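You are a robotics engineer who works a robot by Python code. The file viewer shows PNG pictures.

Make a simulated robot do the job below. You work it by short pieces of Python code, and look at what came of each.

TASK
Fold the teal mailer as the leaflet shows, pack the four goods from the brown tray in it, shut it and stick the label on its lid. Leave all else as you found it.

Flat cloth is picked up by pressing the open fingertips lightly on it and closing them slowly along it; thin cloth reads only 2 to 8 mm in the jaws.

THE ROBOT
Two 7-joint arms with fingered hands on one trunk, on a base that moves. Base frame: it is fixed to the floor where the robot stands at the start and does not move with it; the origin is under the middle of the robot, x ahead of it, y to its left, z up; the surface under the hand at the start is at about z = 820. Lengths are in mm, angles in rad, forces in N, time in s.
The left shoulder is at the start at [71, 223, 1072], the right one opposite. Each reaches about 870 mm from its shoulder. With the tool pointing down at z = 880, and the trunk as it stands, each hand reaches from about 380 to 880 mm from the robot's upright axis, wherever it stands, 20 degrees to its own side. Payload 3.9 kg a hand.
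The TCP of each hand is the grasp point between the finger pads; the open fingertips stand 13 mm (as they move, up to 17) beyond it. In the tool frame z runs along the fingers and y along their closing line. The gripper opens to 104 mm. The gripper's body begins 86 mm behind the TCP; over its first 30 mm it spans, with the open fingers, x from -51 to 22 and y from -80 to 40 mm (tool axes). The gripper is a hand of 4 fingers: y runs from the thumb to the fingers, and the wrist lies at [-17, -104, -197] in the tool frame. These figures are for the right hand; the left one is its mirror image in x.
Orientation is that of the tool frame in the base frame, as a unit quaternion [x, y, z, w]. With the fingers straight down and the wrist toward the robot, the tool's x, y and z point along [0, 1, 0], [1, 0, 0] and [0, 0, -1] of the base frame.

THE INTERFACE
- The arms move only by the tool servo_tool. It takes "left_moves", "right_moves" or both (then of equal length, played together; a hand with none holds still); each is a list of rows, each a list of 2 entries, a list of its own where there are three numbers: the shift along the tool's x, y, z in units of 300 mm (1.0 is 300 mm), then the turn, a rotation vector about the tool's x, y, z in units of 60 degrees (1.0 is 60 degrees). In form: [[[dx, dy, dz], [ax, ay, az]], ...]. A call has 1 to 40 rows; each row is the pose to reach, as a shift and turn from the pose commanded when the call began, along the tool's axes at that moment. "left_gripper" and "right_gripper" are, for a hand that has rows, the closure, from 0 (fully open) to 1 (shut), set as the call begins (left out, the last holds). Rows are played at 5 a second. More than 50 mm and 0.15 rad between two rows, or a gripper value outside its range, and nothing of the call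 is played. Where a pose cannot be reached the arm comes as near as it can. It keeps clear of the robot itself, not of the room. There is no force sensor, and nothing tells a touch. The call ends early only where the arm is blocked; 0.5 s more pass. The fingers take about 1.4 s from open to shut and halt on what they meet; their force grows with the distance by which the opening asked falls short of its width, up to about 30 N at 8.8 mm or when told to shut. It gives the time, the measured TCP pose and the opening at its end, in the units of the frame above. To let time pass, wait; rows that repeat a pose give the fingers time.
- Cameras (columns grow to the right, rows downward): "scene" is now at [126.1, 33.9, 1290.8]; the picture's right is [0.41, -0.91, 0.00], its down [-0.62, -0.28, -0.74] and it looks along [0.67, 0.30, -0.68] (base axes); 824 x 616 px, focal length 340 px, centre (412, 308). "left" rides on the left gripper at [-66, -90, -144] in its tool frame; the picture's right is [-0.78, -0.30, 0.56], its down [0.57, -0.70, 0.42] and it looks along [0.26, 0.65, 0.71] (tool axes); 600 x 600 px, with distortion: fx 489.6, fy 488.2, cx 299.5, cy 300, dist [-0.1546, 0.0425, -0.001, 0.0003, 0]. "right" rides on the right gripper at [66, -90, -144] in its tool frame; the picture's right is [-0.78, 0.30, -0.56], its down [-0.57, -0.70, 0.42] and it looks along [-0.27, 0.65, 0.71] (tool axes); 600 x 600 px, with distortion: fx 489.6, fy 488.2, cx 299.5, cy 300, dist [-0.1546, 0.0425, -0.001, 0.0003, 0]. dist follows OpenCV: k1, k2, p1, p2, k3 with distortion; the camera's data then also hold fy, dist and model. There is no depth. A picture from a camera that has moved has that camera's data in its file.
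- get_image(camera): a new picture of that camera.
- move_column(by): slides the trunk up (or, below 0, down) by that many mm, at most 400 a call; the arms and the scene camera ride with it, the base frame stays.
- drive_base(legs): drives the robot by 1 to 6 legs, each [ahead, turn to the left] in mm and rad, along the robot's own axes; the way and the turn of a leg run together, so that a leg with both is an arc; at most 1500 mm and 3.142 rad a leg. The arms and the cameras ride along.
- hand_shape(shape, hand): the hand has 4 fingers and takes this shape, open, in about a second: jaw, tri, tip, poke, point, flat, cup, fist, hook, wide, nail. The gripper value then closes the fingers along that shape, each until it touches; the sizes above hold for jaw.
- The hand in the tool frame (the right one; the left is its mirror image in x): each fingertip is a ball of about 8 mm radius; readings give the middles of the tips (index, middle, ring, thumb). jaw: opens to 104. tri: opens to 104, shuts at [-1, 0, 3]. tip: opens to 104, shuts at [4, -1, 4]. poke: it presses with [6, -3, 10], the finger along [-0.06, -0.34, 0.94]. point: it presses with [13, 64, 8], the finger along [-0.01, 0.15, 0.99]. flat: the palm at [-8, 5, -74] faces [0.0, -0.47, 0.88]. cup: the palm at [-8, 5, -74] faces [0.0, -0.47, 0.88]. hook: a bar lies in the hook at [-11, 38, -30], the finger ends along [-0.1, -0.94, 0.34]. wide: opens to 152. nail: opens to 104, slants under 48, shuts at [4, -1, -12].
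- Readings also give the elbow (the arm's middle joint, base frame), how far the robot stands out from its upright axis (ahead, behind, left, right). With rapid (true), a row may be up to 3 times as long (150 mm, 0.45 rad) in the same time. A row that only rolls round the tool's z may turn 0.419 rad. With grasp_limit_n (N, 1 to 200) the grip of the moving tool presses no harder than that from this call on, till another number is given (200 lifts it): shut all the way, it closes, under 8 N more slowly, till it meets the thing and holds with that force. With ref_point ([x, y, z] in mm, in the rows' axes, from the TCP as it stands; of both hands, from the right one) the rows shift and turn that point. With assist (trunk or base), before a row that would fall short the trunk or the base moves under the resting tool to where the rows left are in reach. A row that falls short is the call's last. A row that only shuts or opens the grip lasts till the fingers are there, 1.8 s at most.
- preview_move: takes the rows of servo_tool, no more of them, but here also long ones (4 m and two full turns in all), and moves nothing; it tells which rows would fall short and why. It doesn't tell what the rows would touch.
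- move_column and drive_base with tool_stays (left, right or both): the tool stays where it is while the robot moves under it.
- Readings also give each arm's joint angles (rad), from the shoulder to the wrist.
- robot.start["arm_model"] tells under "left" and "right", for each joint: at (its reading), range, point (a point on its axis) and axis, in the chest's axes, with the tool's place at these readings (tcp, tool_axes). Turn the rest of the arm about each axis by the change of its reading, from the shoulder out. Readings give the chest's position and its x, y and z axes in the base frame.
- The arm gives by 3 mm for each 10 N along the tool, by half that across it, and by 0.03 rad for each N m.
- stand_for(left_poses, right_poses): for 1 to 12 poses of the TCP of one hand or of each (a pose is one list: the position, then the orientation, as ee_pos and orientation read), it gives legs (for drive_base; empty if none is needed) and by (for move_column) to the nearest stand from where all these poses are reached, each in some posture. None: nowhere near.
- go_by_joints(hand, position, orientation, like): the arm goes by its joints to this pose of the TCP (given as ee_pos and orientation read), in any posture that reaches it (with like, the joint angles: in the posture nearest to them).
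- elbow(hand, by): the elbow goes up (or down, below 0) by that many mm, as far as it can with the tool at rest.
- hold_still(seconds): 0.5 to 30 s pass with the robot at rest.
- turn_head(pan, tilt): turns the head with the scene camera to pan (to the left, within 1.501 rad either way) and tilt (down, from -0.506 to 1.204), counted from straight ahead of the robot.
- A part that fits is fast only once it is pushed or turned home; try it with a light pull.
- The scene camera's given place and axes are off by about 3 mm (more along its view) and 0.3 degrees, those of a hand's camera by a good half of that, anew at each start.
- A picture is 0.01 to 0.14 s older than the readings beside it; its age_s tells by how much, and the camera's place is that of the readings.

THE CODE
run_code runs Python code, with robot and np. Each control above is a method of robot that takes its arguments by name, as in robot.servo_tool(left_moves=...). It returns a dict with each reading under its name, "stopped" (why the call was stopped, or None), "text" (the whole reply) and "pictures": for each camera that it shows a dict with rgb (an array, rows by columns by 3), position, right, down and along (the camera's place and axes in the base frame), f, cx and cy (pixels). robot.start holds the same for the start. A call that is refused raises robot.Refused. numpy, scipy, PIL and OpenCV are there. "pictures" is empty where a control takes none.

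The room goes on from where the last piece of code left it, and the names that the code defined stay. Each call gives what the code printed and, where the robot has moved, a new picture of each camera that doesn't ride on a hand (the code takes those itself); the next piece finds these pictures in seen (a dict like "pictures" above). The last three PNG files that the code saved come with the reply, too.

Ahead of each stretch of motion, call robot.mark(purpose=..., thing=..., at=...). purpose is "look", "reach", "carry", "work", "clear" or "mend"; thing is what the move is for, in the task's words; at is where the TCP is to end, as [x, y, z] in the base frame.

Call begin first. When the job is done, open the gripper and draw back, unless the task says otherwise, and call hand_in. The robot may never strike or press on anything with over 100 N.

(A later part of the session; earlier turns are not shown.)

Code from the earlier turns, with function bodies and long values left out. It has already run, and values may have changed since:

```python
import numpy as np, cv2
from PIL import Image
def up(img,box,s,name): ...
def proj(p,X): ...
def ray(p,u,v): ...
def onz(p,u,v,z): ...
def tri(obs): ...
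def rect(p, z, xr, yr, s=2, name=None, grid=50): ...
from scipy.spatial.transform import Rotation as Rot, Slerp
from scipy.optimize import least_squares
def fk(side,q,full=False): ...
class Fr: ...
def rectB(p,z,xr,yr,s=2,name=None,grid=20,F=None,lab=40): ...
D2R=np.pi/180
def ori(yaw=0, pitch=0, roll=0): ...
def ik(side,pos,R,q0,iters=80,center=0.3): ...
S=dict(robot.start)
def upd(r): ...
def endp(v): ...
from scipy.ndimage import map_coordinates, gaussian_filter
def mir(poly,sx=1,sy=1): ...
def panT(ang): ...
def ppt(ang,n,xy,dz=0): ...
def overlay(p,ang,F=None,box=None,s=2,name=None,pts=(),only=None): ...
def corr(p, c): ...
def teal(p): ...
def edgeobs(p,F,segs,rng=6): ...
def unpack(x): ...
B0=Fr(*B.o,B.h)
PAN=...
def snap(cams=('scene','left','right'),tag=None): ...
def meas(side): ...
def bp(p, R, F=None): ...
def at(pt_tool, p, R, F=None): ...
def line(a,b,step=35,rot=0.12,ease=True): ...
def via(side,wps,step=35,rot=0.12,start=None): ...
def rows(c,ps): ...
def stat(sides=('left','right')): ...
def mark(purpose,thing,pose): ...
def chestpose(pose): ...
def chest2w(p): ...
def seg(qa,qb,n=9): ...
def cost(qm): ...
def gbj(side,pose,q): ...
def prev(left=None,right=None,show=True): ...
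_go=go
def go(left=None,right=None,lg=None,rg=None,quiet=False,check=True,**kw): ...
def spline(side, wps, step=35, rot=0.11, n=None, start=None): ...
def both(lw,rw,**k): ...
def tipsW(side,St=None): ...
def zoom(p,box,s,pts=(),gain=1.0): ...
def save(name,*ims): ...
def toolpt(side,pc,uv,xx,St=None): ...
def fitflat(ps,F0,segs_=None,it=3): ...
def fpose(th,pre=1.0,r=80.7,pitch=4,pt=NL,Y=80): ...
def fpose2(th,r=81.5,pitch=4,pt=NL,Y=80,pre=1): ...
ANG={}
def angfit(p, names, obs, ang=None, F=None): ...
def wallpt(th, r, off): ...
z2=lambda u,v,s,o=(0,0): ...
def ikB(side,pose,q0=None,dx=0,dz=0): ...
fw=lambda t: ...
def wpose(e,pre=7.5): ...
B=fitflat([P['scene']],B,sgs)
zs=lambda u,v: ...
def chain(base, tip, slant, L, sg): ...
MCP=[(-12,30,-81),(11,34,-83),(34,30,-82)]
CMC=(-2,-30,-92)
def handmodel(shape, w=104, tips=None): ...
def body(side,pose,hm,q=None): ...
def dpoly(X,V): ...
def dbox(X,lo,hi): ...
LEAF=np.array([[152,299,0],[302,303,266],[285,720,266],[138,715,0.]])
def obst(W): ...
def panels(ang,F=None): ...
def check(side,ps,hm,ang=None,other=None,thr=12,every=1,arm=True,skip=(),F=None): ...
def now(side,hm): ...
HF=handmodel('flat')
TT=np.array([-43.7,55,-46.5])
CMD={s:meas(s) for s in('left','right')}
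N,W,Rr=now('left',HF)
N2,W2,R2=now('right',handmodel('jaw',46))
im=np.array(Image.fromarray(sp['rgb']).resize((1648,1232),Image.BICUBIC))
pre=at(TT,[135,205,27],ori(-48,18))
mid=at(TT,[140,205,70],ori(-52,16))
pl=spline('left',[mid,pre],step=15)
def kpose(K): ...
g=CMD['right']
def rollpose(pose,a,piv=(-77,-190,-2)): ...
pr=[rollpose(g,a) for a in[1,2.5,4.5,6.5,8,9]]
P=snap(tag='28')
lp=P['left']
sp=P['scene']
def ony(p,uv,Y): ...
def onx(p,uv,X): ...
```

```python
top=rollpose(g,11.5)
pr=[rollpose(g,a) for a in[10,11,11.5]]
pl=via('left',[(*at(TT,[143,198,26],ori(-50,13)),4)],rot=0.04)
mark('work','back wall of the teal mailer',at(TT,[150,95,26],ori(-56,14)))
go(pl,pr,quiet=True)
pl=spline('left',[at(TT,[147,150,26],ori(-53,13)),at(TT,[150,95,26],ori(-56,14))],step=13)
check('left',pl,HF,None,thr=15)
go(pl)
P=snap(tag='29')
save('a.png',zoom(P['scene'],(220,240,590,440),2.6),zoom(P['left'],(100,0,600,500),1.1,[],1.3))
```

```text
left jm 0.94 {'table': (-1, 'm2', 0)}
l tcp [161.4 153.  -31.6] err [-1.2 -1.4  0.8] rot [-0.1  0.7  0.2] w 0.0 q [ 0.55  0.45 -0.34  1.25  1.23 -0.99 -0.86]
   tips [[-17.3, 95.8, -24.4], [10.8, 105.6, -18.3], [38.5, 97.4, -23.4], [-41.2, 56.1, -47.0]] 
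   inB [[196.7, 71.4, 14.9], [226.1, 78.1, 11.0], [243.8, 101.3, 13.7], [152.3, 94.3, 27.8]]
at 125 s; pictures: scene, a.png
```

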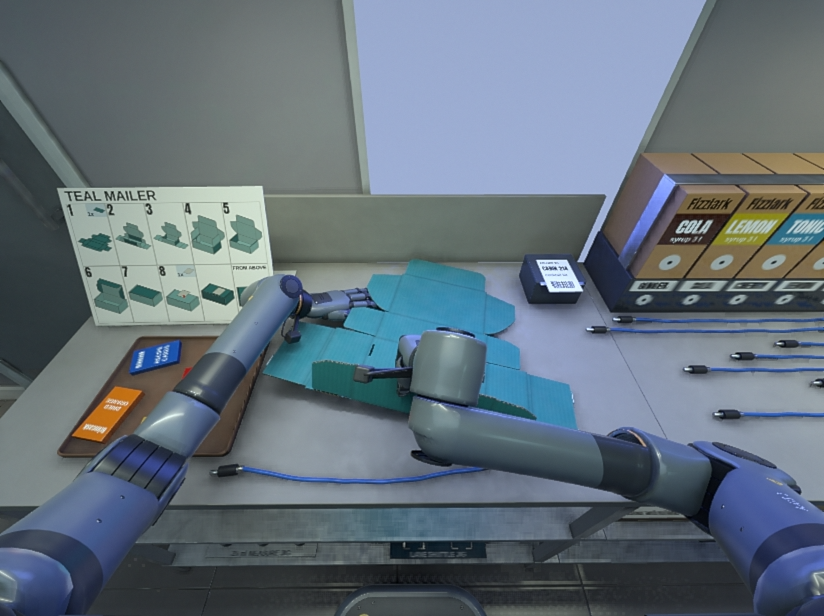

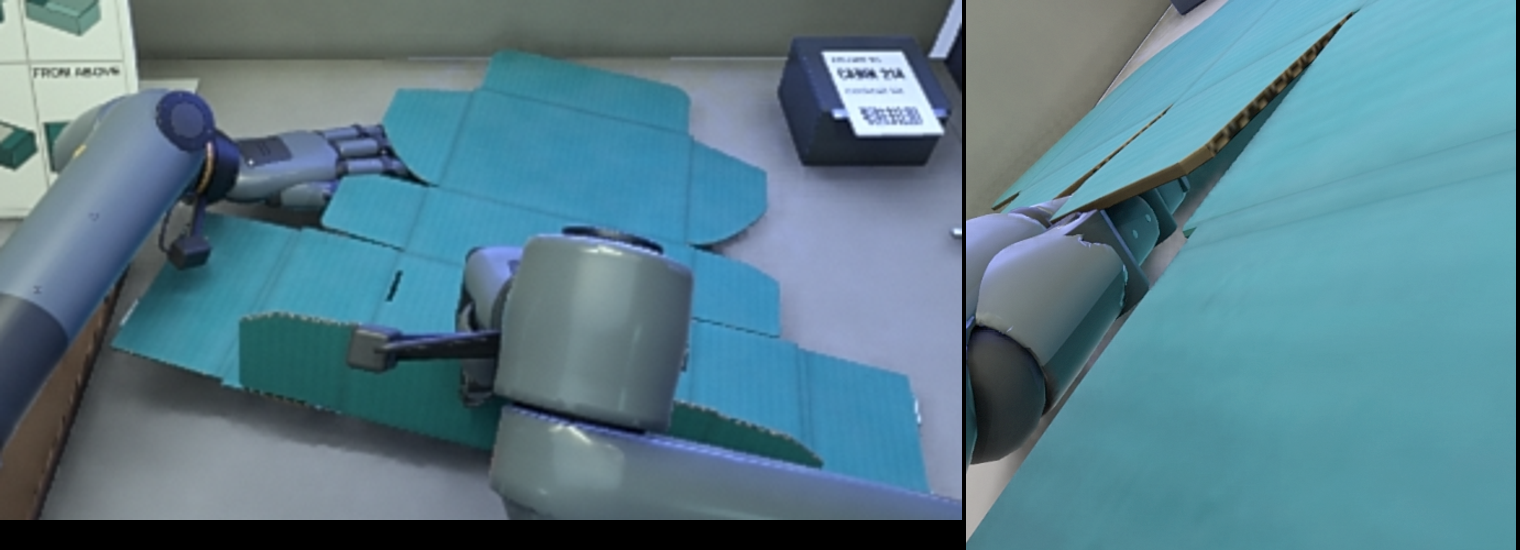

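```python
class Fr6:
    def __init__(s,o,R): s.o=np.array(o,float); s.R=R; s.h=np.arctan2(R[1,0],R[0,0])
    w=Fr.w; l=Fr.l
def posefit(obs,names,ang,F0,planar=False,sig=None):
    def mk(v):
        if planar: return Fr(*F0.w([v[0],v[1],0])[:2],B0.o[2],F0.h+v[2]*D2R),v[3:]
        return Fr6(F0.w(v[:3]),F0.R@Rot.from_euler('xyz',v[3:6]*D2R).as_matrix()),v[6:]
    n0=3 if planar else 6; a0=np.array([ang.get(n,0) for n in names],float)
    def f(v):
        F,av=mk(v); a=dict(ang); a.update(zip(names,av)); T=panT(a)
        return np.concatenate([(proj(p,F.w(T[n][0]@np.array([xy[0],xy[1],xy[2] if len(xy)>2 else 0.])+T[n][1]))-uv)/(2 if 'dist' in p else 1) for p,n,xy,uv in obs]+[(av-a0)/(sig or 30)])
    o=least_squares(f,np.r_[np.zeros(n0),a0],loss='soft_l1'); F,av=mk(o.x); a=dict(ang); a.update(zip(names,av.round(1).tolist()))
    print('pose',o.x[:n0].round(1),{n:a[n] for n in names},'res',o.fun[:2*len(obs)].round(1).tolist()); return F,a
sp=P['scene']; lp=P['left']; zs=lambda u,v:z2(u,v,2.6,(220,240)); zl=lambda u,v:z2(u-966,v,1.1,(100,0))
obs=[(sp,'lid',(308.3,-109.7),zs(692,137)),(sp,'lid',(308.3,109.7),zs(473,92)),(sp,'K',(159,112),zs(436,185)),(sp,'K',(159,-112),zs(693,246)),(sp,'base',(78,118),zs(403,248)),(sp,'iL',(-71.5,288),zs(113,347)),(sp,'wL',(276,181.5),zs(397,90)),(sp,'eKL',(140,189.5),zs(341,178)),(sp,'eKL',(82,189.5),zs(322,225)),(sp,'eKR',(80,-188),zs(779,335)),(sp,'wR',(276,-181.5),zs(766,172)),(sp,'iR',(71.5,-288),zs(908,377)),
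 (lp,'eKL',(140,189.5),zl(1052,218)),(lp,'eKL',(82.4,189.5),zl(1181,161)),(lp,'sL',(78.4,202.4),zl(1183,232)),(lp,'base',(78,118),zl(1355,10))]
F6,a6=posefit(obs,['K','lid','sL','wL','eKL','eKR','wR','sR'],ANG,B,sig=8)
print(F6.l(tipsW('left')).round(), F6.l(tipsW('right')).round())
CMD['left']=meas('left'); check('left',[CMD['left']],HF,a6,thr=15,F=F6); stat(('right',))
save('a.png',overlay(sp,a6,F6,(220,240,590,440),3))
```

```text
pose [-20.1 -23.9  35.8   5.9   5.5 -10.2] {'K': 1.7, 'lid': -1.1, 'sL': -0.5, 'wL': 3.4, 'eKL': 4.7, 'eKR': 0.6, 'wR': 2.5, 'sR': -0.8} res [-0.0, 0.3, 1.3, -0.5, 0.6, 0.7, -1.6, -0.9, 1.1, 1.3, 0.1, -0.0, 0.6, 0.2, 2.0, -0.4, 0.5, -0.6, 0.3, 0.2, -0.0, 0.1, -0.6, -0.5, -2.8, 2.2, 1.1, -0.5, -0.5, 0.4, 0.5, -0.5]
[[197. 131. -16.]
 [225. 143. -18.]
 [238. 169. -17.]
 [149. 147.  -9.]] [[-63.  40.  50.]
 [-60.  22.  52.]
 [-60.   4.  53.]
 [-77.  31.  52.]]
left jm 0.87 {'table': (0, 'm2', 0), 'eKL': (-8, 't0', 0), 'wL': (-1, 'm0', 0), 'iL': (8, 'flange', 0)}
r tcp [-74.9  12.4  99.7] err [ 0.3 -2.3 -2.7] rot [-0.1  0.4 -0.3] w 0.1 q [ 0.55  0.64 -1.06  2.34  0.26 -1.63  1.48]
   tips [[7.2, 5.0, 5.2], [-11.2, 4.1, 2.0], [-29.1, 1.1, -0.6], [1.1, -10.8, 2.3]] 
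   inB [[-70.2, 20.6, 95.7], [-71.0, 1.9, 95.2], [-73.9, -16.2, 94.4], [-85.8, 13.9, 98.3]]
at 125 s; pictures: a.png
```

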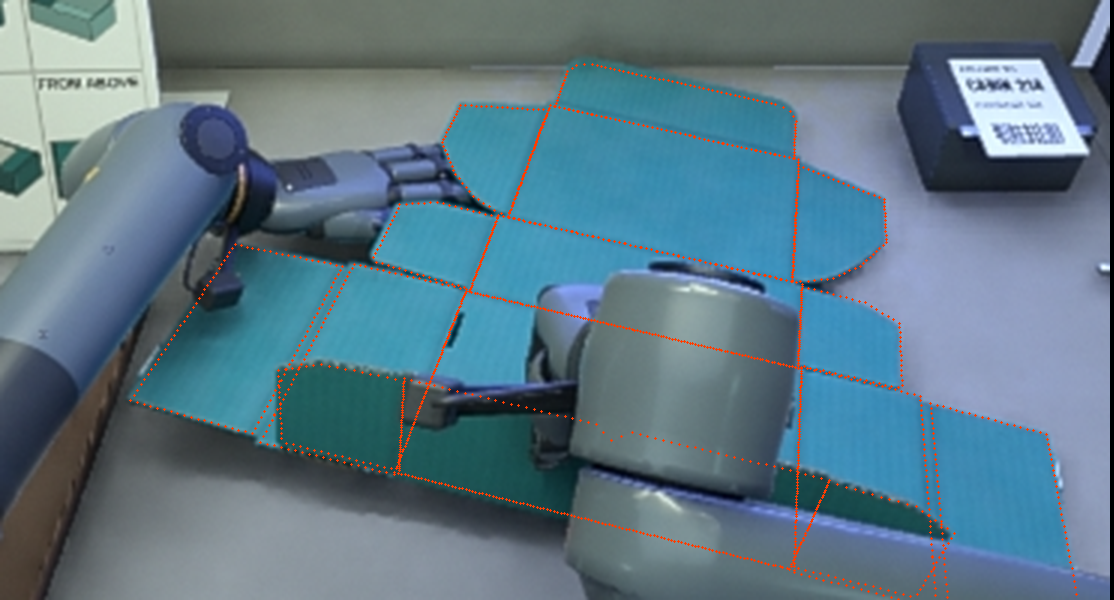

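```python
CMD['right']=meas('right')
dn_=bp([-76,-24,57],Rot.from_euler('x',5*D2R).as_matrix()@ori(0,-3))
pr=spline('right',[dn_],step=9)
mark('work','front wall of the teal mailer',dn_)
go(None,pr)
P=snap(tag='30')
HJ=handmodel('jaw',104)
for X in(-76,-70,-64,-58):
    for pt in(0,3): print(X,pt,end=' '); check('right',[bp([X,60,11],ori(0,pt))],HJ,{**ANG,'K':135},thr=8,arm=False)
save('a.png',zoom(P['scene'],(220,240,620,440),3))
```

```text
r tcp [-76.5 -23.4  59.8] err [-0.5  0.6  2.8] rot [ 0.4 -0.6  0. ] w 0.1 q [ 0.5   0.72 -1.13  2.32  0.16 -1.59  1.45]
   tips [[7.2, 5.0, 5.2], [-11.2, 4.1, 2.0], [-29.6, 1.6, 0.6], [0.3, -10.6, 2.8]] 
   inB [[-71.7, -15.7, 55.1], [-72.4, -34.3, 56.5], [-74.8, -52.8, 56.3], [-87.2, -22.9, 57.4]]
-76 0 right jm 9 {'table': (2, 'm2', 0), 'base': (-1, 'm2', 0), 'F': (8, 'palm', 0), 'lid': (6, 'm0', 0), 'tuck': (1, 'flange', 0)}
-76 3 right jm 9 {'table': (-1, 't2', 0), 'base': (2, 'm2', 0), 'F': (6, 'palm', 0), 'lid': (8, 'm0', 0)}
-70 0 right jm 9 {'table': (2, 'm2', 0), 'base': (-1, 'm2', 0), 'lid': (1, 'm0', 0), 'tuck': (-4, 'flange', 0)}
-70 3 right jm 9 {'table': (-1, 't2', 0), 'base': (2, 'm2', 0), 'lid': (3, 'm0', 0), 'tuck': (7, 'flange', 0)}
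-64 0 right jm 9 {'table': (2, 'm2', 0), 'base': (-1, 'm2', 0), 'lid': (-3, 'm0', 0), 'tuck': (-8, 'flange', 0)}
-64 3 right jm 9 {'table': (-1, 't2', 0), 'base': (2, 'm2', 0), 'lid': (-1, 'm0', 0), 'tuck': (2, 'flange', 0)}
-58 0 right jm 9 {'table': (2, 'm2', 0), 'base': (-1, 'm2', 0), 'F': (7, 't0', 0), 'lid': (-7, 'm0', 0), 'tuck': (-12, 'flange', 0)}
-58 3 right jm 9 {'table': (-1, 't2', 0), 'base': (2, 'm2', 0), 'lid': (-5, 'm0', 0), 'tuck': (-2, 'flange', 0)}
at 127 s; pictures: scene, a.png
```

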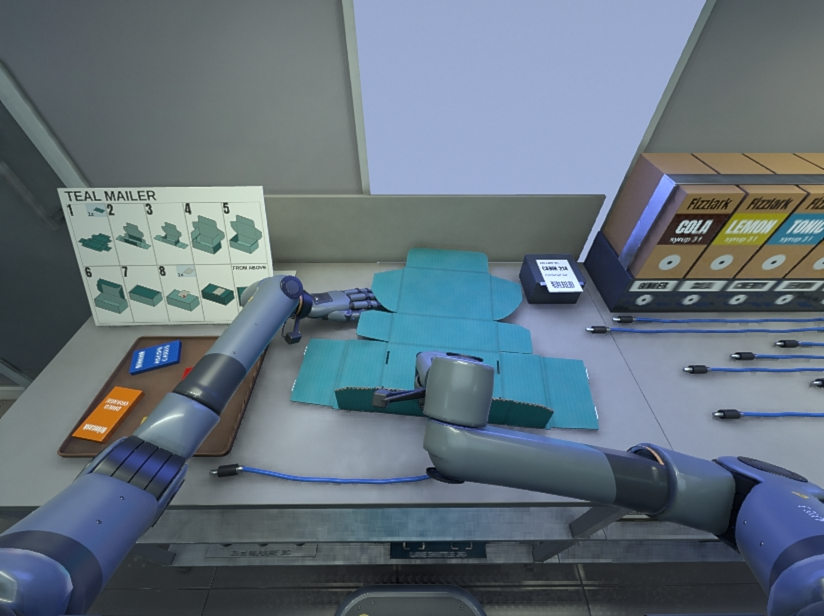

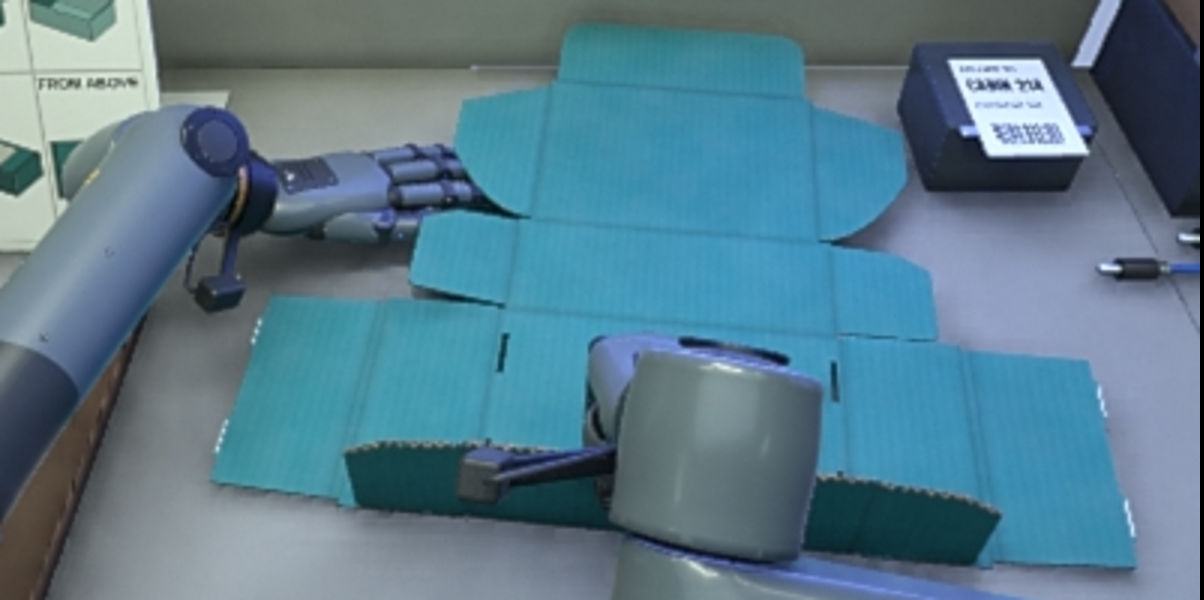

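```python
sp=P['scene']; zs=lambda u,v:z2(u,v,3,(220,240))
obs=[(sp,'lid',(308.3,-109.7),zs(810,100)),(sp,'lid',(308.3,109.7),zs(554,81)),(sp,'K',(159,112),zs(528,217)),(sp,'K',(159,-112),zs(822,241)),(sp,'base',(78,118),zs(503,305)),(sp,'base',(78,-118),zs(838,335)),(sp,'iL',(-71.5,288),zs(211,482)),(sp,'iL',(71.5,288),zs(272,296)),(sp,'wL',(276,181.5),zs(461,100)),(sp,'eKL',(140,189.5),zs(425,217)),(sp,'eKL',(82,189.5),zs(409,281)),(sp,'eKR',(80,-188),zs(937,340)),(sp,'wR',(276,-181.5),zs(900,133)),(sp,'iR',(71.5,-288),zs(1088,361)),(sp,'iR',(-71.5,-288),zs(1135,569)),(sp,'eFL',(-140,189.5),zs(345,454)),(sp,'eFR',(-140,-189.5),zs(1000,514))]
F6,a6=posefit(obs,['K','lid','sL','wL','eKL','eKR','wR','sR','F'],ANG,B,sig=8)
print(F6.l(tipsW('left')).round(), F6.l(tipsW('right')).round())
check('left',[CMD['left']],HF,a6,thr=15,F=F6)
print([B.l(F6.w(v)).round().tolist() for v in[(-77,-120,0),(-77,120,0),(77,120,0),(77,-120,0)]])
save('a.png',overlay(sp,a6,F6,(220,240,620,440),2),overlay(P['left'],a6,F6,None,1))
```

```text
pose [ -6.8 -58.9  10.6   0.7  -6.9  -4.7] {'K': -0.9, 'lid': -0.6, 'sL': -0.6, 'wL': 1.6, 'eKL': 11.9, 'eKR': 0.2, 'wR': 0.9, 'sR': 1.5, 'F': 97.2} res [0.1, -0.1, -0.4, -0.0, 0.0, 0.1, 0.1, 0.0, 0.8, 0.2, -0.5, -0.3, -0.0, 0.4, 0.2, -0.4, 0.9, 0.0, -0.5, 0.1, -0.3, 0.2, -0.0, -0.0, 0.1, 0.1, -0.3, -0.2, -0.0, 0.0, -0.1, -0.4, 0.3, 0.3]
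[[192. 146. -21.]
 [220. 155. -27.]
 [236. 179. -28.]
 [147. 165.  -3.]] [[-62.  38.  52.]
 [-61.  20.  53.]
 [-62.   1.  54.]
 [-77.  30.  56.]]
left jm 0.87 {'table': (0, 'm2', 0), 'eKL': (-8, 't1', 0), 'wL': (2, 'i1', 0)}
[[-93.0, -172.0, -0.0], [-73.0, 67.0, 3.0], [79.0, 54.0, 21.0], [60.0, -185.0, 18.0]]
at 127 s; pictures: a.png
```

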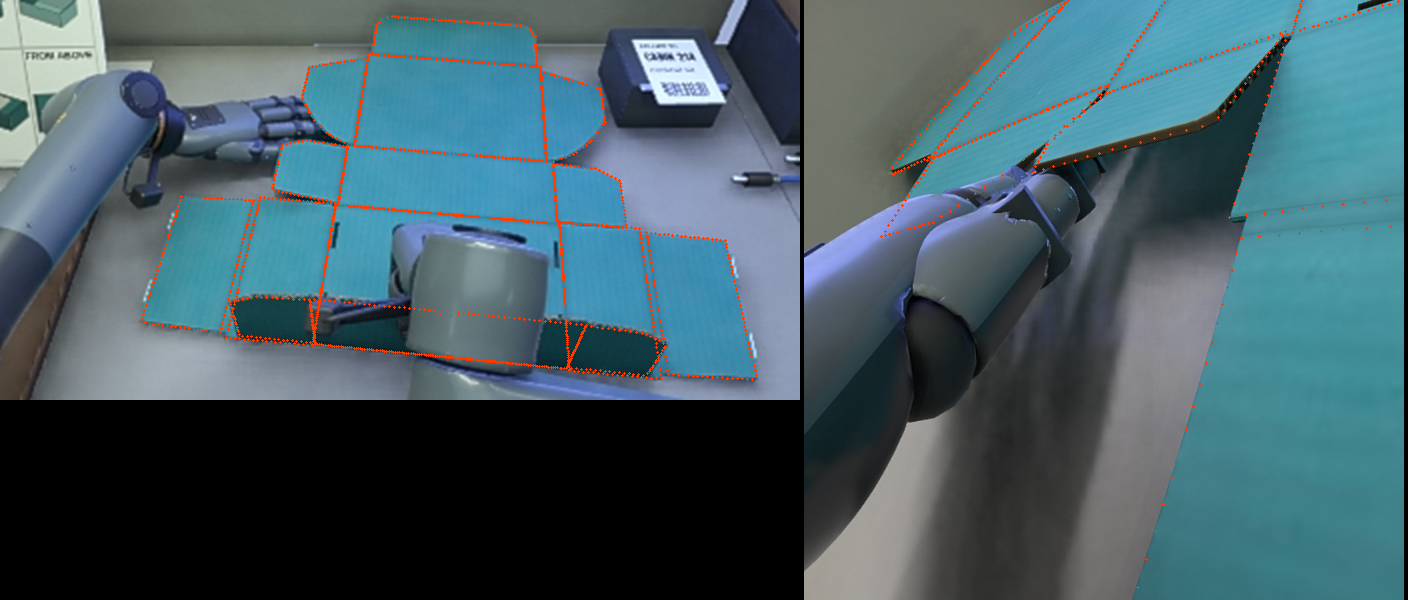

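```python
fc=F6.w([-77,0,0]); hh=F6.h
Bp=B; B=Fr(fc[0]+77*np.cos(hh),fc[1]+77*np.sin(hh),B0.o[2],hh); print(B0.l(B.o),np.degrees(B.h-B0.h))
CMD['right']=meas('right')
o1=bp([-74,32,58],ori(0,0)); h1=bp([-74,45,24],ori(0,1)); hR=bp([-74,45,7.5],ori(0,1))
mark('work','floor of the teal mailer',hR)
go(None,via('right',[(*o1,1.5)],rot=0.03),rg=0.0,quiet=True)
go(None,via('right',[(*h1,12),(*hR,4)]))
P=snap(tag='31'); stat(('left',))
save('a.png',overlay(P['scene'],{**ANG,'K':10,'eKL':25},B,(220,240,620,440),2.2),overlay(P['left'],{**ANG,'K':10,'eKL':25},B,None,1))
```

```text
[ -9.25874183 -65.77897711   0.        ] -5.969362861121173
r tcp [-73.1  47.8  11.5] err [0.9 2.8 4. ] rot [-0.4 -1.  -0.3] w 94.1 q [ 0.53  0.59 -1.3   2.13 -0.03 -1.65  1.57]
   tips [[12.0, 58.7, 3.1], [-11.4, 60.3, 4.0], [-34.7, 60.7, 0.4], [0.1, -60.0, 0.9]] 
   inB [[-14.2, 59.5, 10.4], [-12.7, 36.1, 9.7], [-12.6, 12.8, 13.4], [-133.0, 48.3, 8.4]]
l tcp [149.9 224.5 -31.8] err [ 0.  -0.4 -0.2] rot [ 0.3 -0.4  0.1] w 0.0 q [ 0.54  0.45 -0.35  1.25  1.22 -0.98 -0.85]
   tips [[-15.3, 93.1, -21.3], [11.1, 103.8, -18.0], [38.5, 97.4, -23.4], [-42.1, 56.2, -47.6]] 
   inB [[191.8, 148.5, 10.9], [219.4, 156.4, 10.2], [236.0, 179.5, 13.8], [144.6, 164.4, 27.8]]
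at 132 s; pictures: scene, a.png
```

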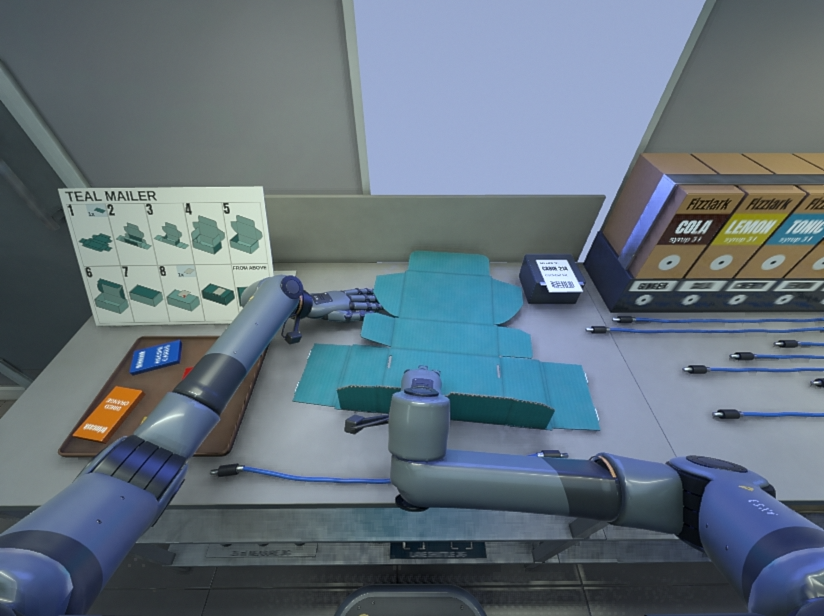

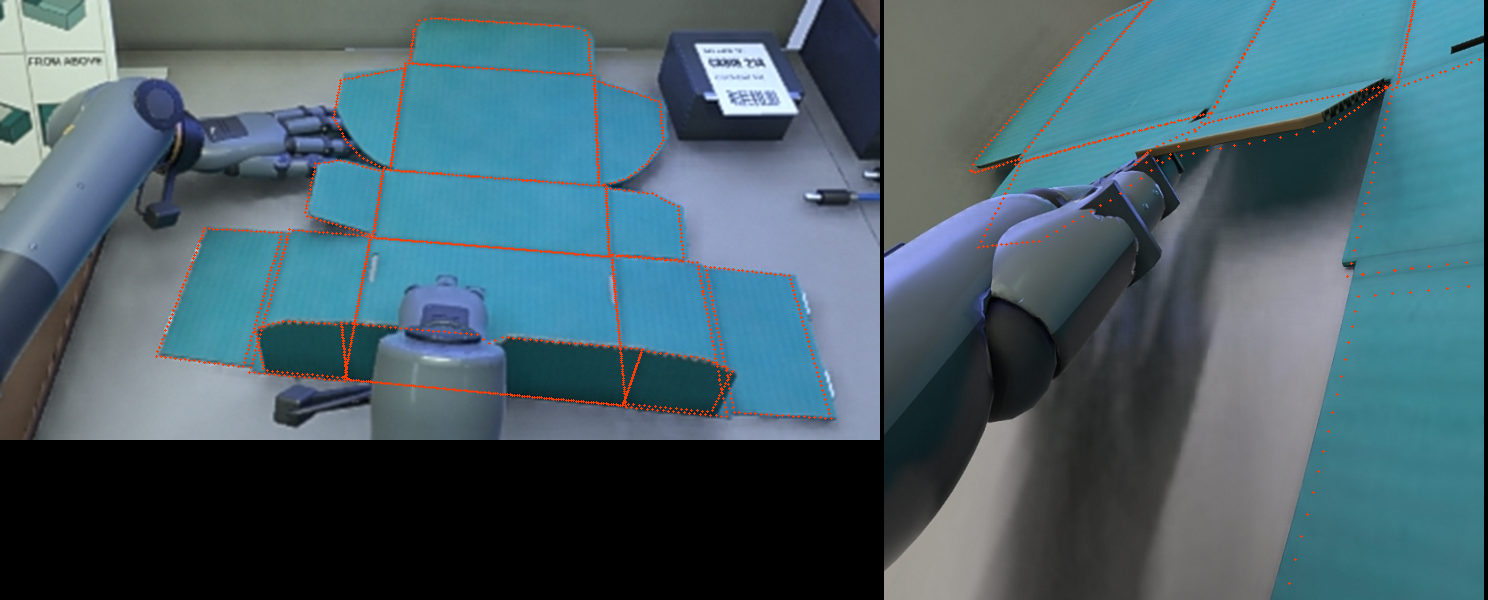

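```python
CMD['left']=meas('left')
def kpose(K):
    r=np.interp(K,[28,135],[70,68]); Y=np.interp(K,[28,60,135],[105,100,100]); off=np.interp(K,[28,90],[15,11.5])
    c,s=np.cos(K*D2R),np.sin(K*D2R)
    return at(TT,[77+r*c+off*s,Y,r*s-off*c],ori(np.interp(K,[28,60,90,140],[-55,-68,-76,-68]),np.interp(K,[28,60,140],[22,19,10])))
pl=via('left',[(*at(TT,[146,135,25],ori(-52,19)),8),(*kpose(33),8)],rot=0.05)+[kpose(K) for K in[39,46,53,60]]
hR=bp([-74,45,4],ori(0,1)); pr=line(CMD['right'],hR,step=1.2)
check('left',pl,HF,None,other=now('right',HJ),thr=20)
mark('work','back wall of the teal mailer',pl[-1])
go(pl,pr)
P=snap(tag='32')
A={**ANG,'K':60,'eKL':20}
save('a.png',overlay(P['scene'],A,B,(220,180,620,440),2.2),overlay(P['left'],A,B,None,1))
```

```text
left jm 0.82 {'table': (1, 'm2', 0)}
l tcp [148.  153.3  -9.9] err [-1.8  2.7 -1.6] rot [ 0.1 -0.3 -0.1] w 96.0 q [ 0.67  0.37 -0.35  1.12  1.41 -1.13 -1.14]
   tips [[-17.2, 96.9, -27.7], [10.8, 101.6, -13.7], [38.5, 97.4, -23.4], [-42.0, 55.3, -46.9]] 
   inB [[162.6, 70.1, 47.8], [192.0, 72.3, 36.2], [215.0, 89.2, 44.1], [122.5, 103.2, 52.2]]
r tcp [-70.8  45.   11.6] err [ 3.2 -0.   7.6] rot [-0.4 -1.6 -0.6] w 90.8 q [ 0.53  0.59 -1.3   2.13 -0.05 -1.65  1.57]
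   tips [[12.0, 58.7, 3.1], [-11.5, 58.9, 4.8], [-34.7, 60.7, 0.4], [1.7, -56.5, 1.4]] 
   inB [[-11.9, 56.3, 11.0], [-11.8, 32.8, 9.5], [-10.5, 9.6, 14.1], [-127.1, 47.2, 7.6]]
at 138 s; pictures: scene, a.png
```

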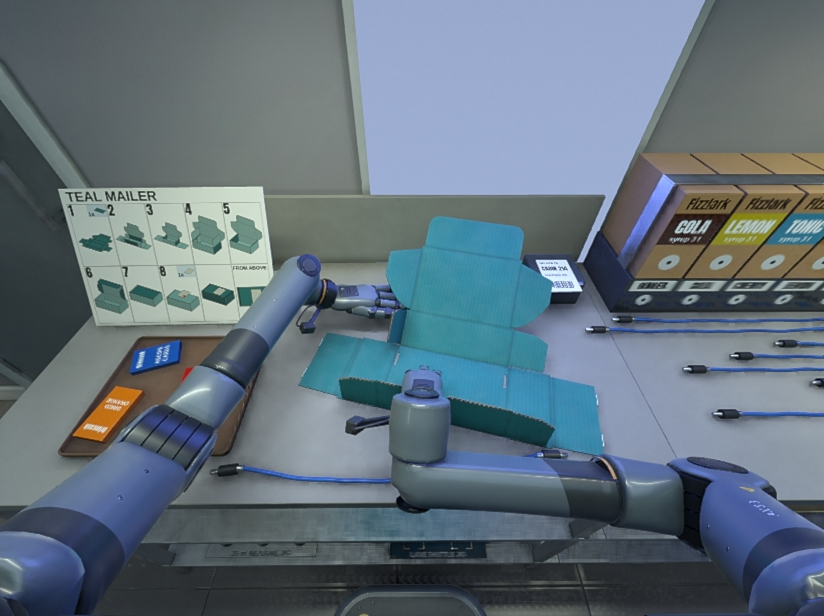

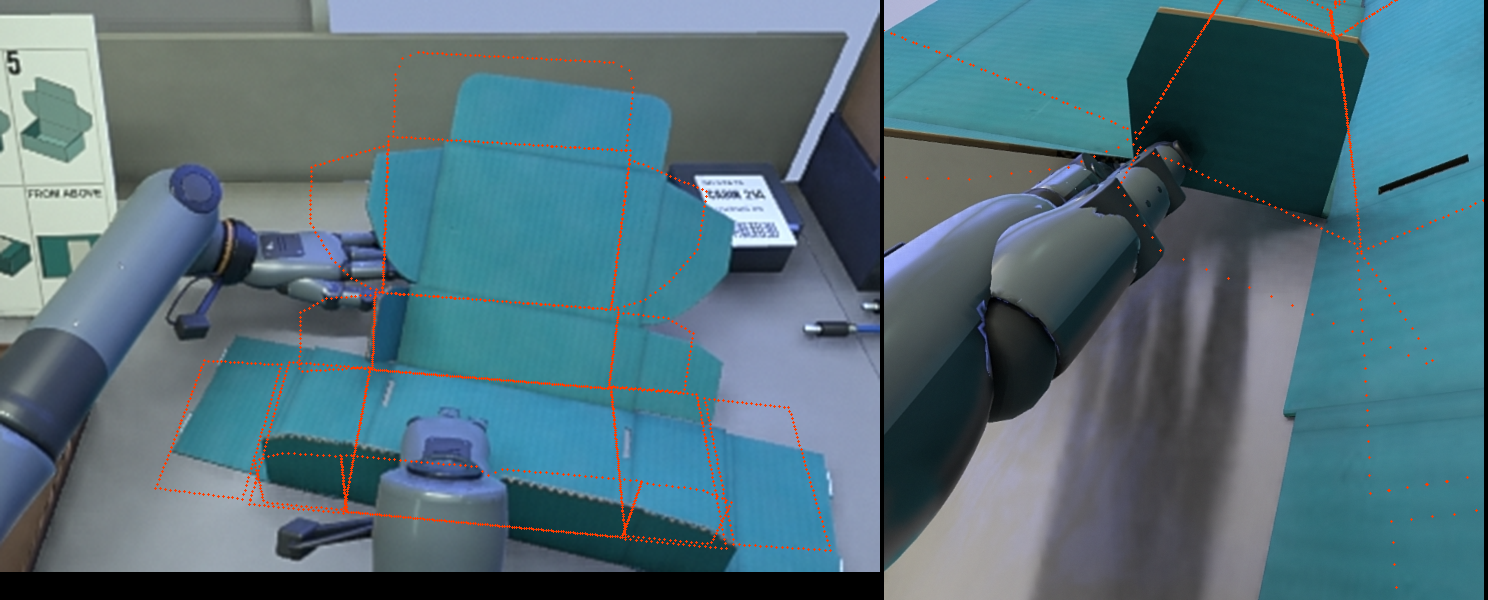

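```python
sp=P['scene']; lp=P['left']; zs=lambda u,v:z2(u,v,2.2,(220,180)); zl=lambda u,v:(u-884,v)
obs=[(sp,'lid',(308.3,-109.7),zs(667,180)),(sp,'lid',(308.3,109.7),zs(446,146)),(sp,'K',(159,112),zs(412,285)),(sp,'K',(159,-112),zs(640,322)),(sp,'base',(78,118),zs(398,365)),(sp,'base',(40,114),zs(388,393)),(sp,'base',(40,-114),zs(628,443)),(sp,'iL',(-71.5,288),zs(171,452)),(sp,'iL',(71.5,288),zs(237,337)),(sp,'wL',(276,181.5),zs(375,155)),(sp,'eKR',(140,-189.5),zs(723,362)),(sp,'wR',(276,-181.5),zs(733,224)),(sp,'iR',(71.5,-288),zs(824,455)),(sp,'eFL',(-140,189.5),zs(264,443)),(sp,'eFR',(-140,-189.5),zs(737,545)),
 (lp,'eKL',(140,189.5,-2),zl(1158,12)),(lp,'eKL',(82.4,189.5,-2),zl(1360,44)),(lp,'eKL',(153.4,164.5,-2),zl(1127,78)),(lp,'sL',(78.4,202.4),zl(1284,413)),(lp,'base',(78.4,119),zl(1327,217))]
F6,a6=posefit(obs,['K','lid','sL','wL','eKL','eKR','wR','sR','F'],{**ANG,'K':45,'eKL':70,'wL':15},B,sig=10)
print(F6.l(tipsW('left')).round(), F6.l(tipsW('right')).round())
CMD['left']=meas('left'); check('left',[CMD['left']],HF,a6,thr=15,F=F6)
print([B0.l(F6.w(v)).round().tolist() for v in[(-77,-120,0),(-77,120,0),(77,120,0),(77,-120,0),(-72,-288,0),(-78,-202,0)]])
print('plug',B0.l(onz(sp,566,454,B0.o[2]+3)).round(),B0.l(onz(sp,541,455,B0.o[2]+3)).round())
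save('a.png',overlay(sp,a6,F6,(270,200,630,480),2.2),overlay(P['right'],a6,F6,None,1))
```

```text
pose [ -6.4 -11.7  -1.5   0.1  -1.   -8.5] {'K': 40.6, 'lid': -6.5, 'sL': 1.0, 'wL': 22.4, 'eKL': 80.3, 'eKR': 0.7, 'wR': -5.7, 'sR': 0.2, 'F': 94.7} res [-1.1, -0.9, 1.2, -0.2, 2.5, -0.3, 1.3, 1.7, -0.5, -1.2, 1.1, 0.2, -0.3, 0.1, 1.4, -0.3, 0.4, -1.6, 0.3, 0.8, 0.0, -0.5, -0.0, -0.5, -0.5, -0.4, 0.2, -1.5, -0.0, 1.0, -0.6, -0.3, 2.8, -0.3, -1.2, 0.5, 0.5, -0.0, 0.4, 1.9]
[[156. 106.  46.]
 [184. 113.  34.]
 [205. 133.  42.]
 [111. 133.  52.]] [[ -15.   67.   13.]
 [ -12.   43.   11.]
 [  -7.   21.   16.]
 [-128.   40.   11.]]
left jm 0.79 {'K': (1, 'i1', 0), 'lid': (4, 'i1', 0), 'eKL': (0, 't2', 0), 'wL': (-3, 'i0', 0)}
[[-122.0, -174.0, -3.0], [-61.0, 59.0, -3.0], [88.0, 20.0, 0.0], [28.0, -212.0, -0.0], [-159.0, -338.0, -3.0], [-143.0, -253.0, -3.0]]
plug [-155. -273.    3.] [-156. -229.    3.]
at 138 s; pictures: a.png
```

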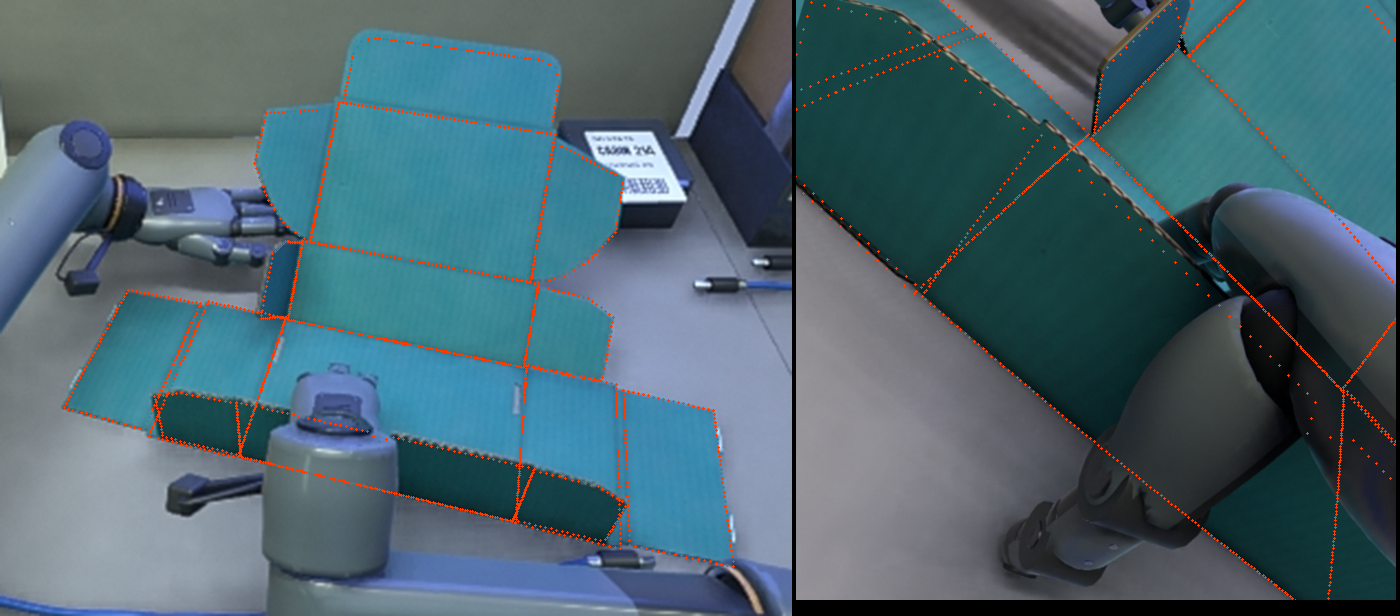

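```python
fc=F6.w([-77,0,0]); hh=F6.h
B=Fr(fc[0]+77*np.cos(hh),fc[1]+77*np.sin(hh),B0.o[2],hh)
IT=np.array([-16,94,-23.])
def Ry(a): return Rot.from_euler('y',-a*D2R).as_matrix()
def ipose(K,r,Y,yaw,pitch,rho,off=12):
    c,s=np.cos(K*D2R),np.sin(K*D2R)
    return at(IT,[77+r*c+off*s,Y,r*s-off*c],Ry(rho)@ori(yaw,pitch))
print(B.l(tipsW('left')).round(), np.round(B.R.T@CMD['left'][1],2))
for K,r,Y,yaw,pt,rho in[(42,88,104,-85,24,15),(42,88,104,-88,26,30),(55,80,100,-88,26,35),(70,74,100,-90,25,35),(90,70,100,-92,22,25),(110,70,100,-90,18,15),(125,70,100,-90,15,5),(140,70,100,-88,12,0)]:
    po=ipose(K,r,Y,yaw,pt,rho); q,e,m,pts=ikB('left',po)
    th=B.l(po[0]+po[1]@TT); c,s=np.cos(K*D2R),np.sin(K*D2R)
    print(K,'e',round(e),'q',q.round(1),'thumb r,Y,n',round((th[0]-77)*c+th[2]*s),round(th[1]),round(-(th[0]-77)*s+th[2]*c),end=' ')
    check('left',[po],HF,{**ANG,'K':K,'wL':15,'eKL':40 if K<100 else 5},thr=12)
```

```text
[[155. 106.  48.]
 [184. 113.  36.]
 [204. 133.  44.]
 [110. 133.  52.]] [[ 0.86  0.48  0.17]
 [ 0.51 -0.82 -0.28]
 [ 0.01  0.33 -0.95]]
42 e 42 q [ 0.9  0.3 -0.2  0.6  1.6 -1.4 -1.9] thumb r,Y,n 62 147 7 left jm -42.46 {'K': (0, 'i1', 0), 'lid': (0, 'i1', 0), 'eKL': (2, 't2', 0), 'wL': (-7, 'i0', 0)}
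42 e 38 q [ 1.2  0.2 -0.1  0.2  1.6 -1.4 -2.3] thumb r,Y,n 60 148 -2 left jm -38.09 {'K': (-1, 'i1', 0), 'lid': (0, 'i1', 0), 'eKL': (2, 'i1', 0), 'wL': (-6, 'i0', 0)}
55 e 10 q [ 1.   0.2 -0.1  0.4  1.6 -1.4 -2.3] thumb r,Y,n 54 144 2 left jm -9.98 {'K': (-4, 'i1', 0), 'lid': (-2, 'i1', 0), 'eKL': (-3, 'i1', 0), 'wL': (-4, 'i1', 0)}
70 e 0 q [ 0.9  0.3 -0.3  0.7  1.7 -1.4 -2.2] thumb r,Y,n 54 145 8 left jm 0.64 {'K': (-4, 'i1', 0), 'lid': (-1, 'i1', 0), 'eKL': (-3, 'i1', 0), 'wL': (-2, 'i1', 0)}
90 e 0 q [ 0.8  0.4 -0.4  0.9  1.7 -1.4 -1.9] thumb r,Y,n 65 146 15 left jm 0.6 {'K': (-1, 'i1', 0), 'lid': (1, 'i1', 0), 'eKL': (-4, 't2', 0), 'wL': (1, 'i1', 0)}
110 e 0 q [ 0.8  0.5 -0.5  1.2  1.7 -1.3 -1.6] thumb r,Y,n 83 144 15 left jm 0.59 {'K': (2, 'i1', 0), 'lid': (3, 'i1', 0), 'eKL': (2, 'i1', 0), 'wL': (4, 'i1', 0)}
125 e 0 q [ 0.8  0.6 -0.6  1.2  1.7 -1.4 -1.5] thumb r,Y,n 95 144 6 left jm 0.52 {'K': (1, 'i2', 0), 'lid': (6, 'i1', 0), 'eKL': (5, 'i1', 0), 'wL': (-8, 't2', 0)}
140 e 0 q [ 0.7  0.6 -0.6  1.3  1.7 -1.4 -1.3] thumb r,Y,n 102 142 -5 left jm 0.51 {'K': (1, 'i2', 0), 'lid': (7, 'i2', 0), 'eKL': (7, 'i1', 0), 'wL': (1, 't2', 0)}
at 138 s; pictures: none, as the robot has not moved
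```

```python
c=CMD['right']; pB=Bp2=B.l(c[0]); yawR=np.degrees(np.arctan2(*(B.R.T@c[1])[[1,0],1])); print(pB,yawR)
hR=bp([pB[0]+1,pB[1],6.5],ori(yawR,-5))
mark('work','floor of the teal mailer',hR)
go(None,line(c,hR,rot=0.03))
KF=np.array([(40,91,106,-60,19,0),(48,86,104,-70,22,15),(58,80,102,-80,24,28),(70,75,100,-87,24,33),(90,70,100,-92,21,28),(110,68,100,-90,17,15),(125,66,100,-90,14,5),(145,64,100,-88,12,0)],float)
def ik_(K): return ipose(K,*[np.interp(K,KF[:,0],KF[:,i]) for i in range(1,6)])
pl=spline('left',[ik_(K) for K in[48,58,70,80,90]],step=9,rot=0.08)
print(len(pl)); check('left',pl,HF,None,other=now('right',HJ),thr=25)
mark('work','back wall of the teal mailer',pl[-1])
go(pl); stat(('right',))
P=snap(tag='33')
A={**ANG,'K':90,'eKL':40}
save('a.png',overlay(P['scene'],A,B,(240,130,630,480),2),overlay(P['left'],A,B,None,1.1))
```

```text
[-75.24825739  46.0499244    4.        ] 8.54993069546393
r tcp [-70.7  47.   16.2] err [3.6 1.  9.7] rot [ 0.2 -2.8 -0.7] w 101.3 q [ 0.55  0.59 -1.25  2.13  0.09 -1.67  1.54]
   tips [[12.0, 58.7, 3.1], [-11.5, 60.4, 3.5], [-34.7, 60.7, 0.4], [0.3, -60.2, 1.2]] 
   inB [[-14.3, 66.8, 10.8], [-9.4, 43.8, 10.4], [-5.9, 20.9, 13.6], [-130.3, 39.2, 17.2]]
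FAR OFF right clock: 139.7
left_ee_pos: [835.5, 296.4, 815.0]
left_orientation: [0.985, 0.051, 0.009, 0.166]
left_grip_width: 96.0
left_shape: flat
left_fingertips: [[-17.1, 95.4, -24.6], [10.3, 100.0, -12.9], [38.5, 97.4, -23.4], [-34.6, 59.4, -47.1]]
left_joint angles: [0.67, 0.372, -0.353, 1.124, 1.415, -1.127, -1.131]
left_elbow: [506.3, 580.5, 1009.1]
right_ee_pos: [597.3, 254.5, 837.7]
right_orientation: 
Traceback (most recent call last):
  File "code55", line 5, in <module>
    go(None,line(c,hR,rot=0.03))
    ~~^^^^^^^^^^^^^^^^^^^^^^^^^^
  File "code16", line 20, in go
    if ps and np.linalg.norm(meas(s)[0]-CMD[s][0])>10: print('FAR OFF',s,r['text'][:400]); raise RuntimeError('far off')
                                                                                           ^^^^^^^^^^^^^^^^^^^^^^^^^^^^^
RuntimeError: far off
at 140 s; pictures: scene
```

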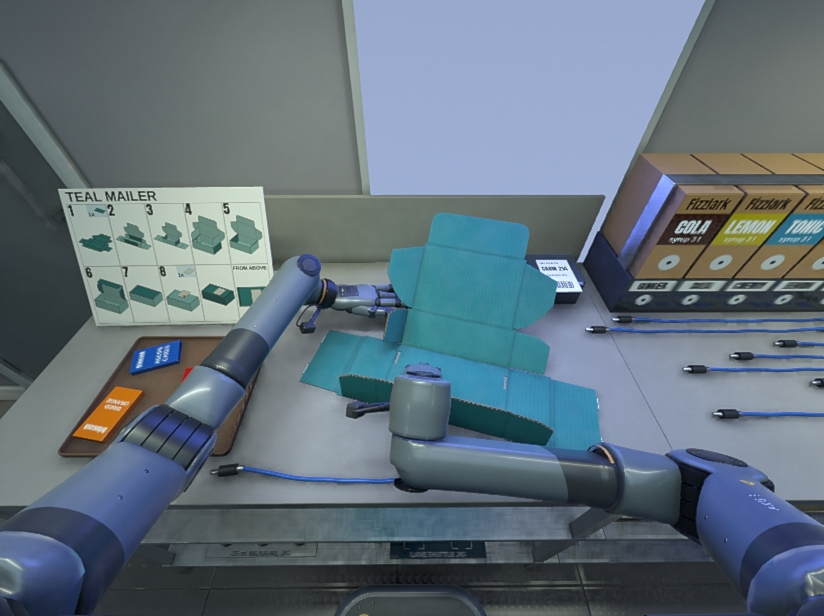

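```python
def go(left=None,right=None,lg=None,rg=None,quiet=False,check=True,tol=18,**kw):
    if check and not prev(left,right,show=False): raise RuntimeError('preview falls short; nothing moved')
    r=_go(left,right,lg,rg,quiet,**kw)
    for s,ps in(('left',left),('right',right)):
        if ps and np.linalg.norm(meas(s)[0]-CMD[s][0])>tol: raise RuntimeError('far off '+s)
    return r
def samples(names):
    out=[]
    for n in names:
        par,hp,ax,poly=PAN[n]; V=np.array(poly,float); cen=V.mean(0)
        for a,b in zip(V,np.roll(V,-1,0)):
            L=np.linalg.norm(b-a)
            if L<14: continue
            t=(b-a)/L; nr=np.array([-t[1],t[0]]); nr*=np.sign(nr@(cen-a))
            for s_ in np.arange(4,L-3,6): out.append((n,a+t*s_,t,nr))
    return out
def autofit(ps,names,ang,F0,planar=True,use=None,rng=(7,4,3),sig=15,fixpose=False):
    SM=samples(use or [n for n in PAN if n[0]!='p']); n0=3 if planar else 6; a0=np.array([ang.get(n,0) for n in names],float); v=np.r_[np.zeros(n0),a0]
    def mk(v):
        a=dict(ang); a.update(zip(names,v[n0:]))
        if fixpose: return F0,a
        if planar: return Fr(*F0.w([v[0],v[1],0])[:2],B0.o[2],F0.h+v[2]*D2R),a
        return Fr6(F0.w(v[:3]),F0.R@Rot.from_euler('xyz',v[3:6]*D2R).as_matrix()),a
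    nm=np.array([s[0] for s in SM]); XY=np.array([[*s[1],-1] for s in SM]); TN=np.array([[*s[2],0] for s in SM]); NR=np.array([[*s[3],0] for s in SM])
    def world(v,X,idx):
        F,a=mk(v); T=panT(a); out=np.zeros((len(idx),3))
        for n in set(nm[idx]): k=nm[idx]==n; out[k]=X[idx][k]@T[n][0].T+T[n][1]
        return F.w(out)
    TL=[(teal(p),p['rgb'].astype(float).mean(2)) for p in ps]; al=np.arange(len(SM))
    for rg_ in rng:
        O=[]; W0=world(v,XY,al); W1=world(v,XY+TN,al); W2=world(v,XY+NR*3,al)
        for p,(tl,lum) in zip(ps,TL):
            r_=rg_*(2 if 'dist' in p else 1); uv=proj(p,W0); t=proj(p,W1)-uv; ins=proj(p,W2)-uv; H,Wd=tl.shape; ob=[]
            for i in al:
                if not(r_<uv[i,0]<Wd-r_ and r_<uv[i,1]<H-r_): continue
                n=np.array([-t[i,1],t[i,0]])/(np.linalg.norm(t[i])+1e-9); n*=np.sign(n@ins[i]) or 1; ss=np.arange(-r_,r_+.01,.25); c=[uv[i,1]+ss*n[1],uv[i,0]+ss*n[0]]
                pr=map_coordinates(tl,c,order=1); lm=map_coordinates(lum,c,order=1); lo,hi=pr[:3].mean(),pr[-3:].mean()
                if hi<0.2 or lo>0.055 or lm[0]<70: continue
                j=np.where(np.diff(np.sign(pr-(lo+min(hi,0.33))/2)))[0]
                if len(j)==1: ob.append((i,uv[i]+n*(ss[j[0]]+.125),n))
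            O.append((np.array([o[0] for o in ob],int),np.array([o[1] for o in ob]),np.array([o[2] for o in ob])))
        def f(v): return np.concatenate([((proj(p,world(v,XY,i))-uv)*n).sum(1)/(2 if 'dist' in p else 1) for p,(i,uv,n) in zip(ps,O) if len(i)]+[(v[n0:]-a0)/sig,v[:n0]/50])
        v=least_squares(f,v,loss='cauchy',f_scale=0.8).x
    F,a=mk(v); a={k:round(float(x),1) for k,x in a.items()}; cnt={n:int(sum((nm[o[0]]==n).sum() for o in O if len(o[0]))) for n in names}
    print('pose',v[:n0].round(1),{n:(a[n],cnt[n]) for n in names},'n',[len(o[0]) for o in O],'med',np.median(np.abs(f(v))).round(2)); return F,a
P=snap(tag='33')
B,a6=autofit([P['scene']],['K','lid','tuck','wL','wR','eKR','F'],{**ANG,'K':42,'lid':-3,'wL':20,'eKL':75},B)
print(B.l(tipsW('left')).round(), B.l(tipsW('right')).round())
save('a.png',overlay(P['scene'],a6,B,(270,190,630,480),2.2),overlay(P['left'],a6,B,None,1))
```

```text
pose [ 0.5  2.6 -1.7] {'K': (42.3, 0), 'lid': (-0.3, 0), 'tuck': (0.1, 49), 'wL': (33.3, 23), 'wR': (-6.5, 21), 'eKR': (5.1, 18), 'F': (87.1, 13)} n [217] med 0.16
[[152. 107.  48.]
 [179. 115.  38.]
 [200. 135.  48.]
 [115. 133.  57.]] [[ -17.   64.   11.]
 [ -11.   41.   10.]
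 [  -7.   18.   14.]
 [-132.   33.   17.]]
at 140 s; pictures: a.png
```

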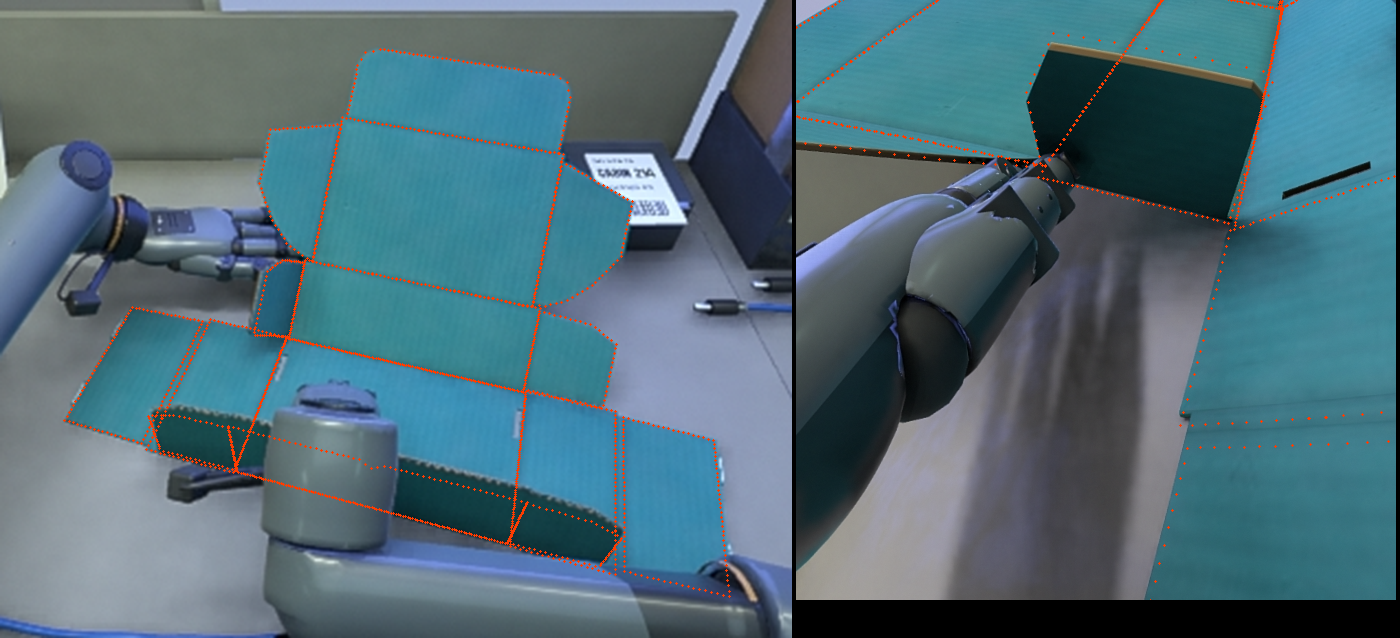

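```python
KF=np.array([(40,91,106,-60,19,0),(48,86,104,-70,22,15),(58,80,102,-80,24,28),(70,75,100,-87,24,33),(90,70,100,-92,21,28),(110,68,100,-90,17,15),(125,66,100,-90,14,5),(145,64,100,-88,12,0)],float)
def ik_(K): return ipose(K,*[np.interp(K,KF[:,0],KF[:,i]) for i in range(1,6)])
pl=spline('left',[ik_(K) for K in[48,58,70,80,90]],step=9,rot=0.08)
print(len(pl)); check('left',pl,HF,None,other=now('right',HJ),thr=25)
mark('work','back wall of the teal mailer',pl[-1])
go(pl); stat(('right',))
P=snap(tag='34')
A={**ANG,'K':90,'eKL':40}
save('a.png',overlay(P['scene'],A,B,(240,130,630,480),2),overlay(P['left'],A,B,None,1.1))
```

```text
14
left jm 0.56 {}
l tcp [131.7 177.3  33.2] err [ 0.3 -1.6  3.1] rot [-0.1  0.   0.2] w 0.0 q [ 0.83  0.34 -0.29  0.93  1.58 -1.42 -1.95]
   tips [[-17.1, 96.5, -27.4], [11.3, 102.3, -14.0], [38.5, 97.4, -23.4], [-40.6, 56.2, -46.5]] 
   inB [[86.2, 97.6, 77.1], [115.9, 86.5, 81.1], [136.9, 93.6, 100.1], [65.1, 142.8, 69.8]]
r tcp [-72.4  42.3  16.6] err [ 3.7  1.1 10.1] rot [ 0.3 -3.  -0.6] w 101.7 q [ 0.55  0.59 -1.25  2.13  0.09 -1.66  1.54]
   tips [[12.0, 58.7, 3.1], [-10.5, 59.9, 4.4], [-34.7, 60.7, 0.4], [0.3, -60.2, 1.2]] 
   inB [[-16.7, 63.9, 11.4], [-11.8, 41.9, 10.1], [-6.8, 18.3, 14.2], [-131.8, 32.4, 17.5]]
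at 143 s; pictures: scene, a.png
```

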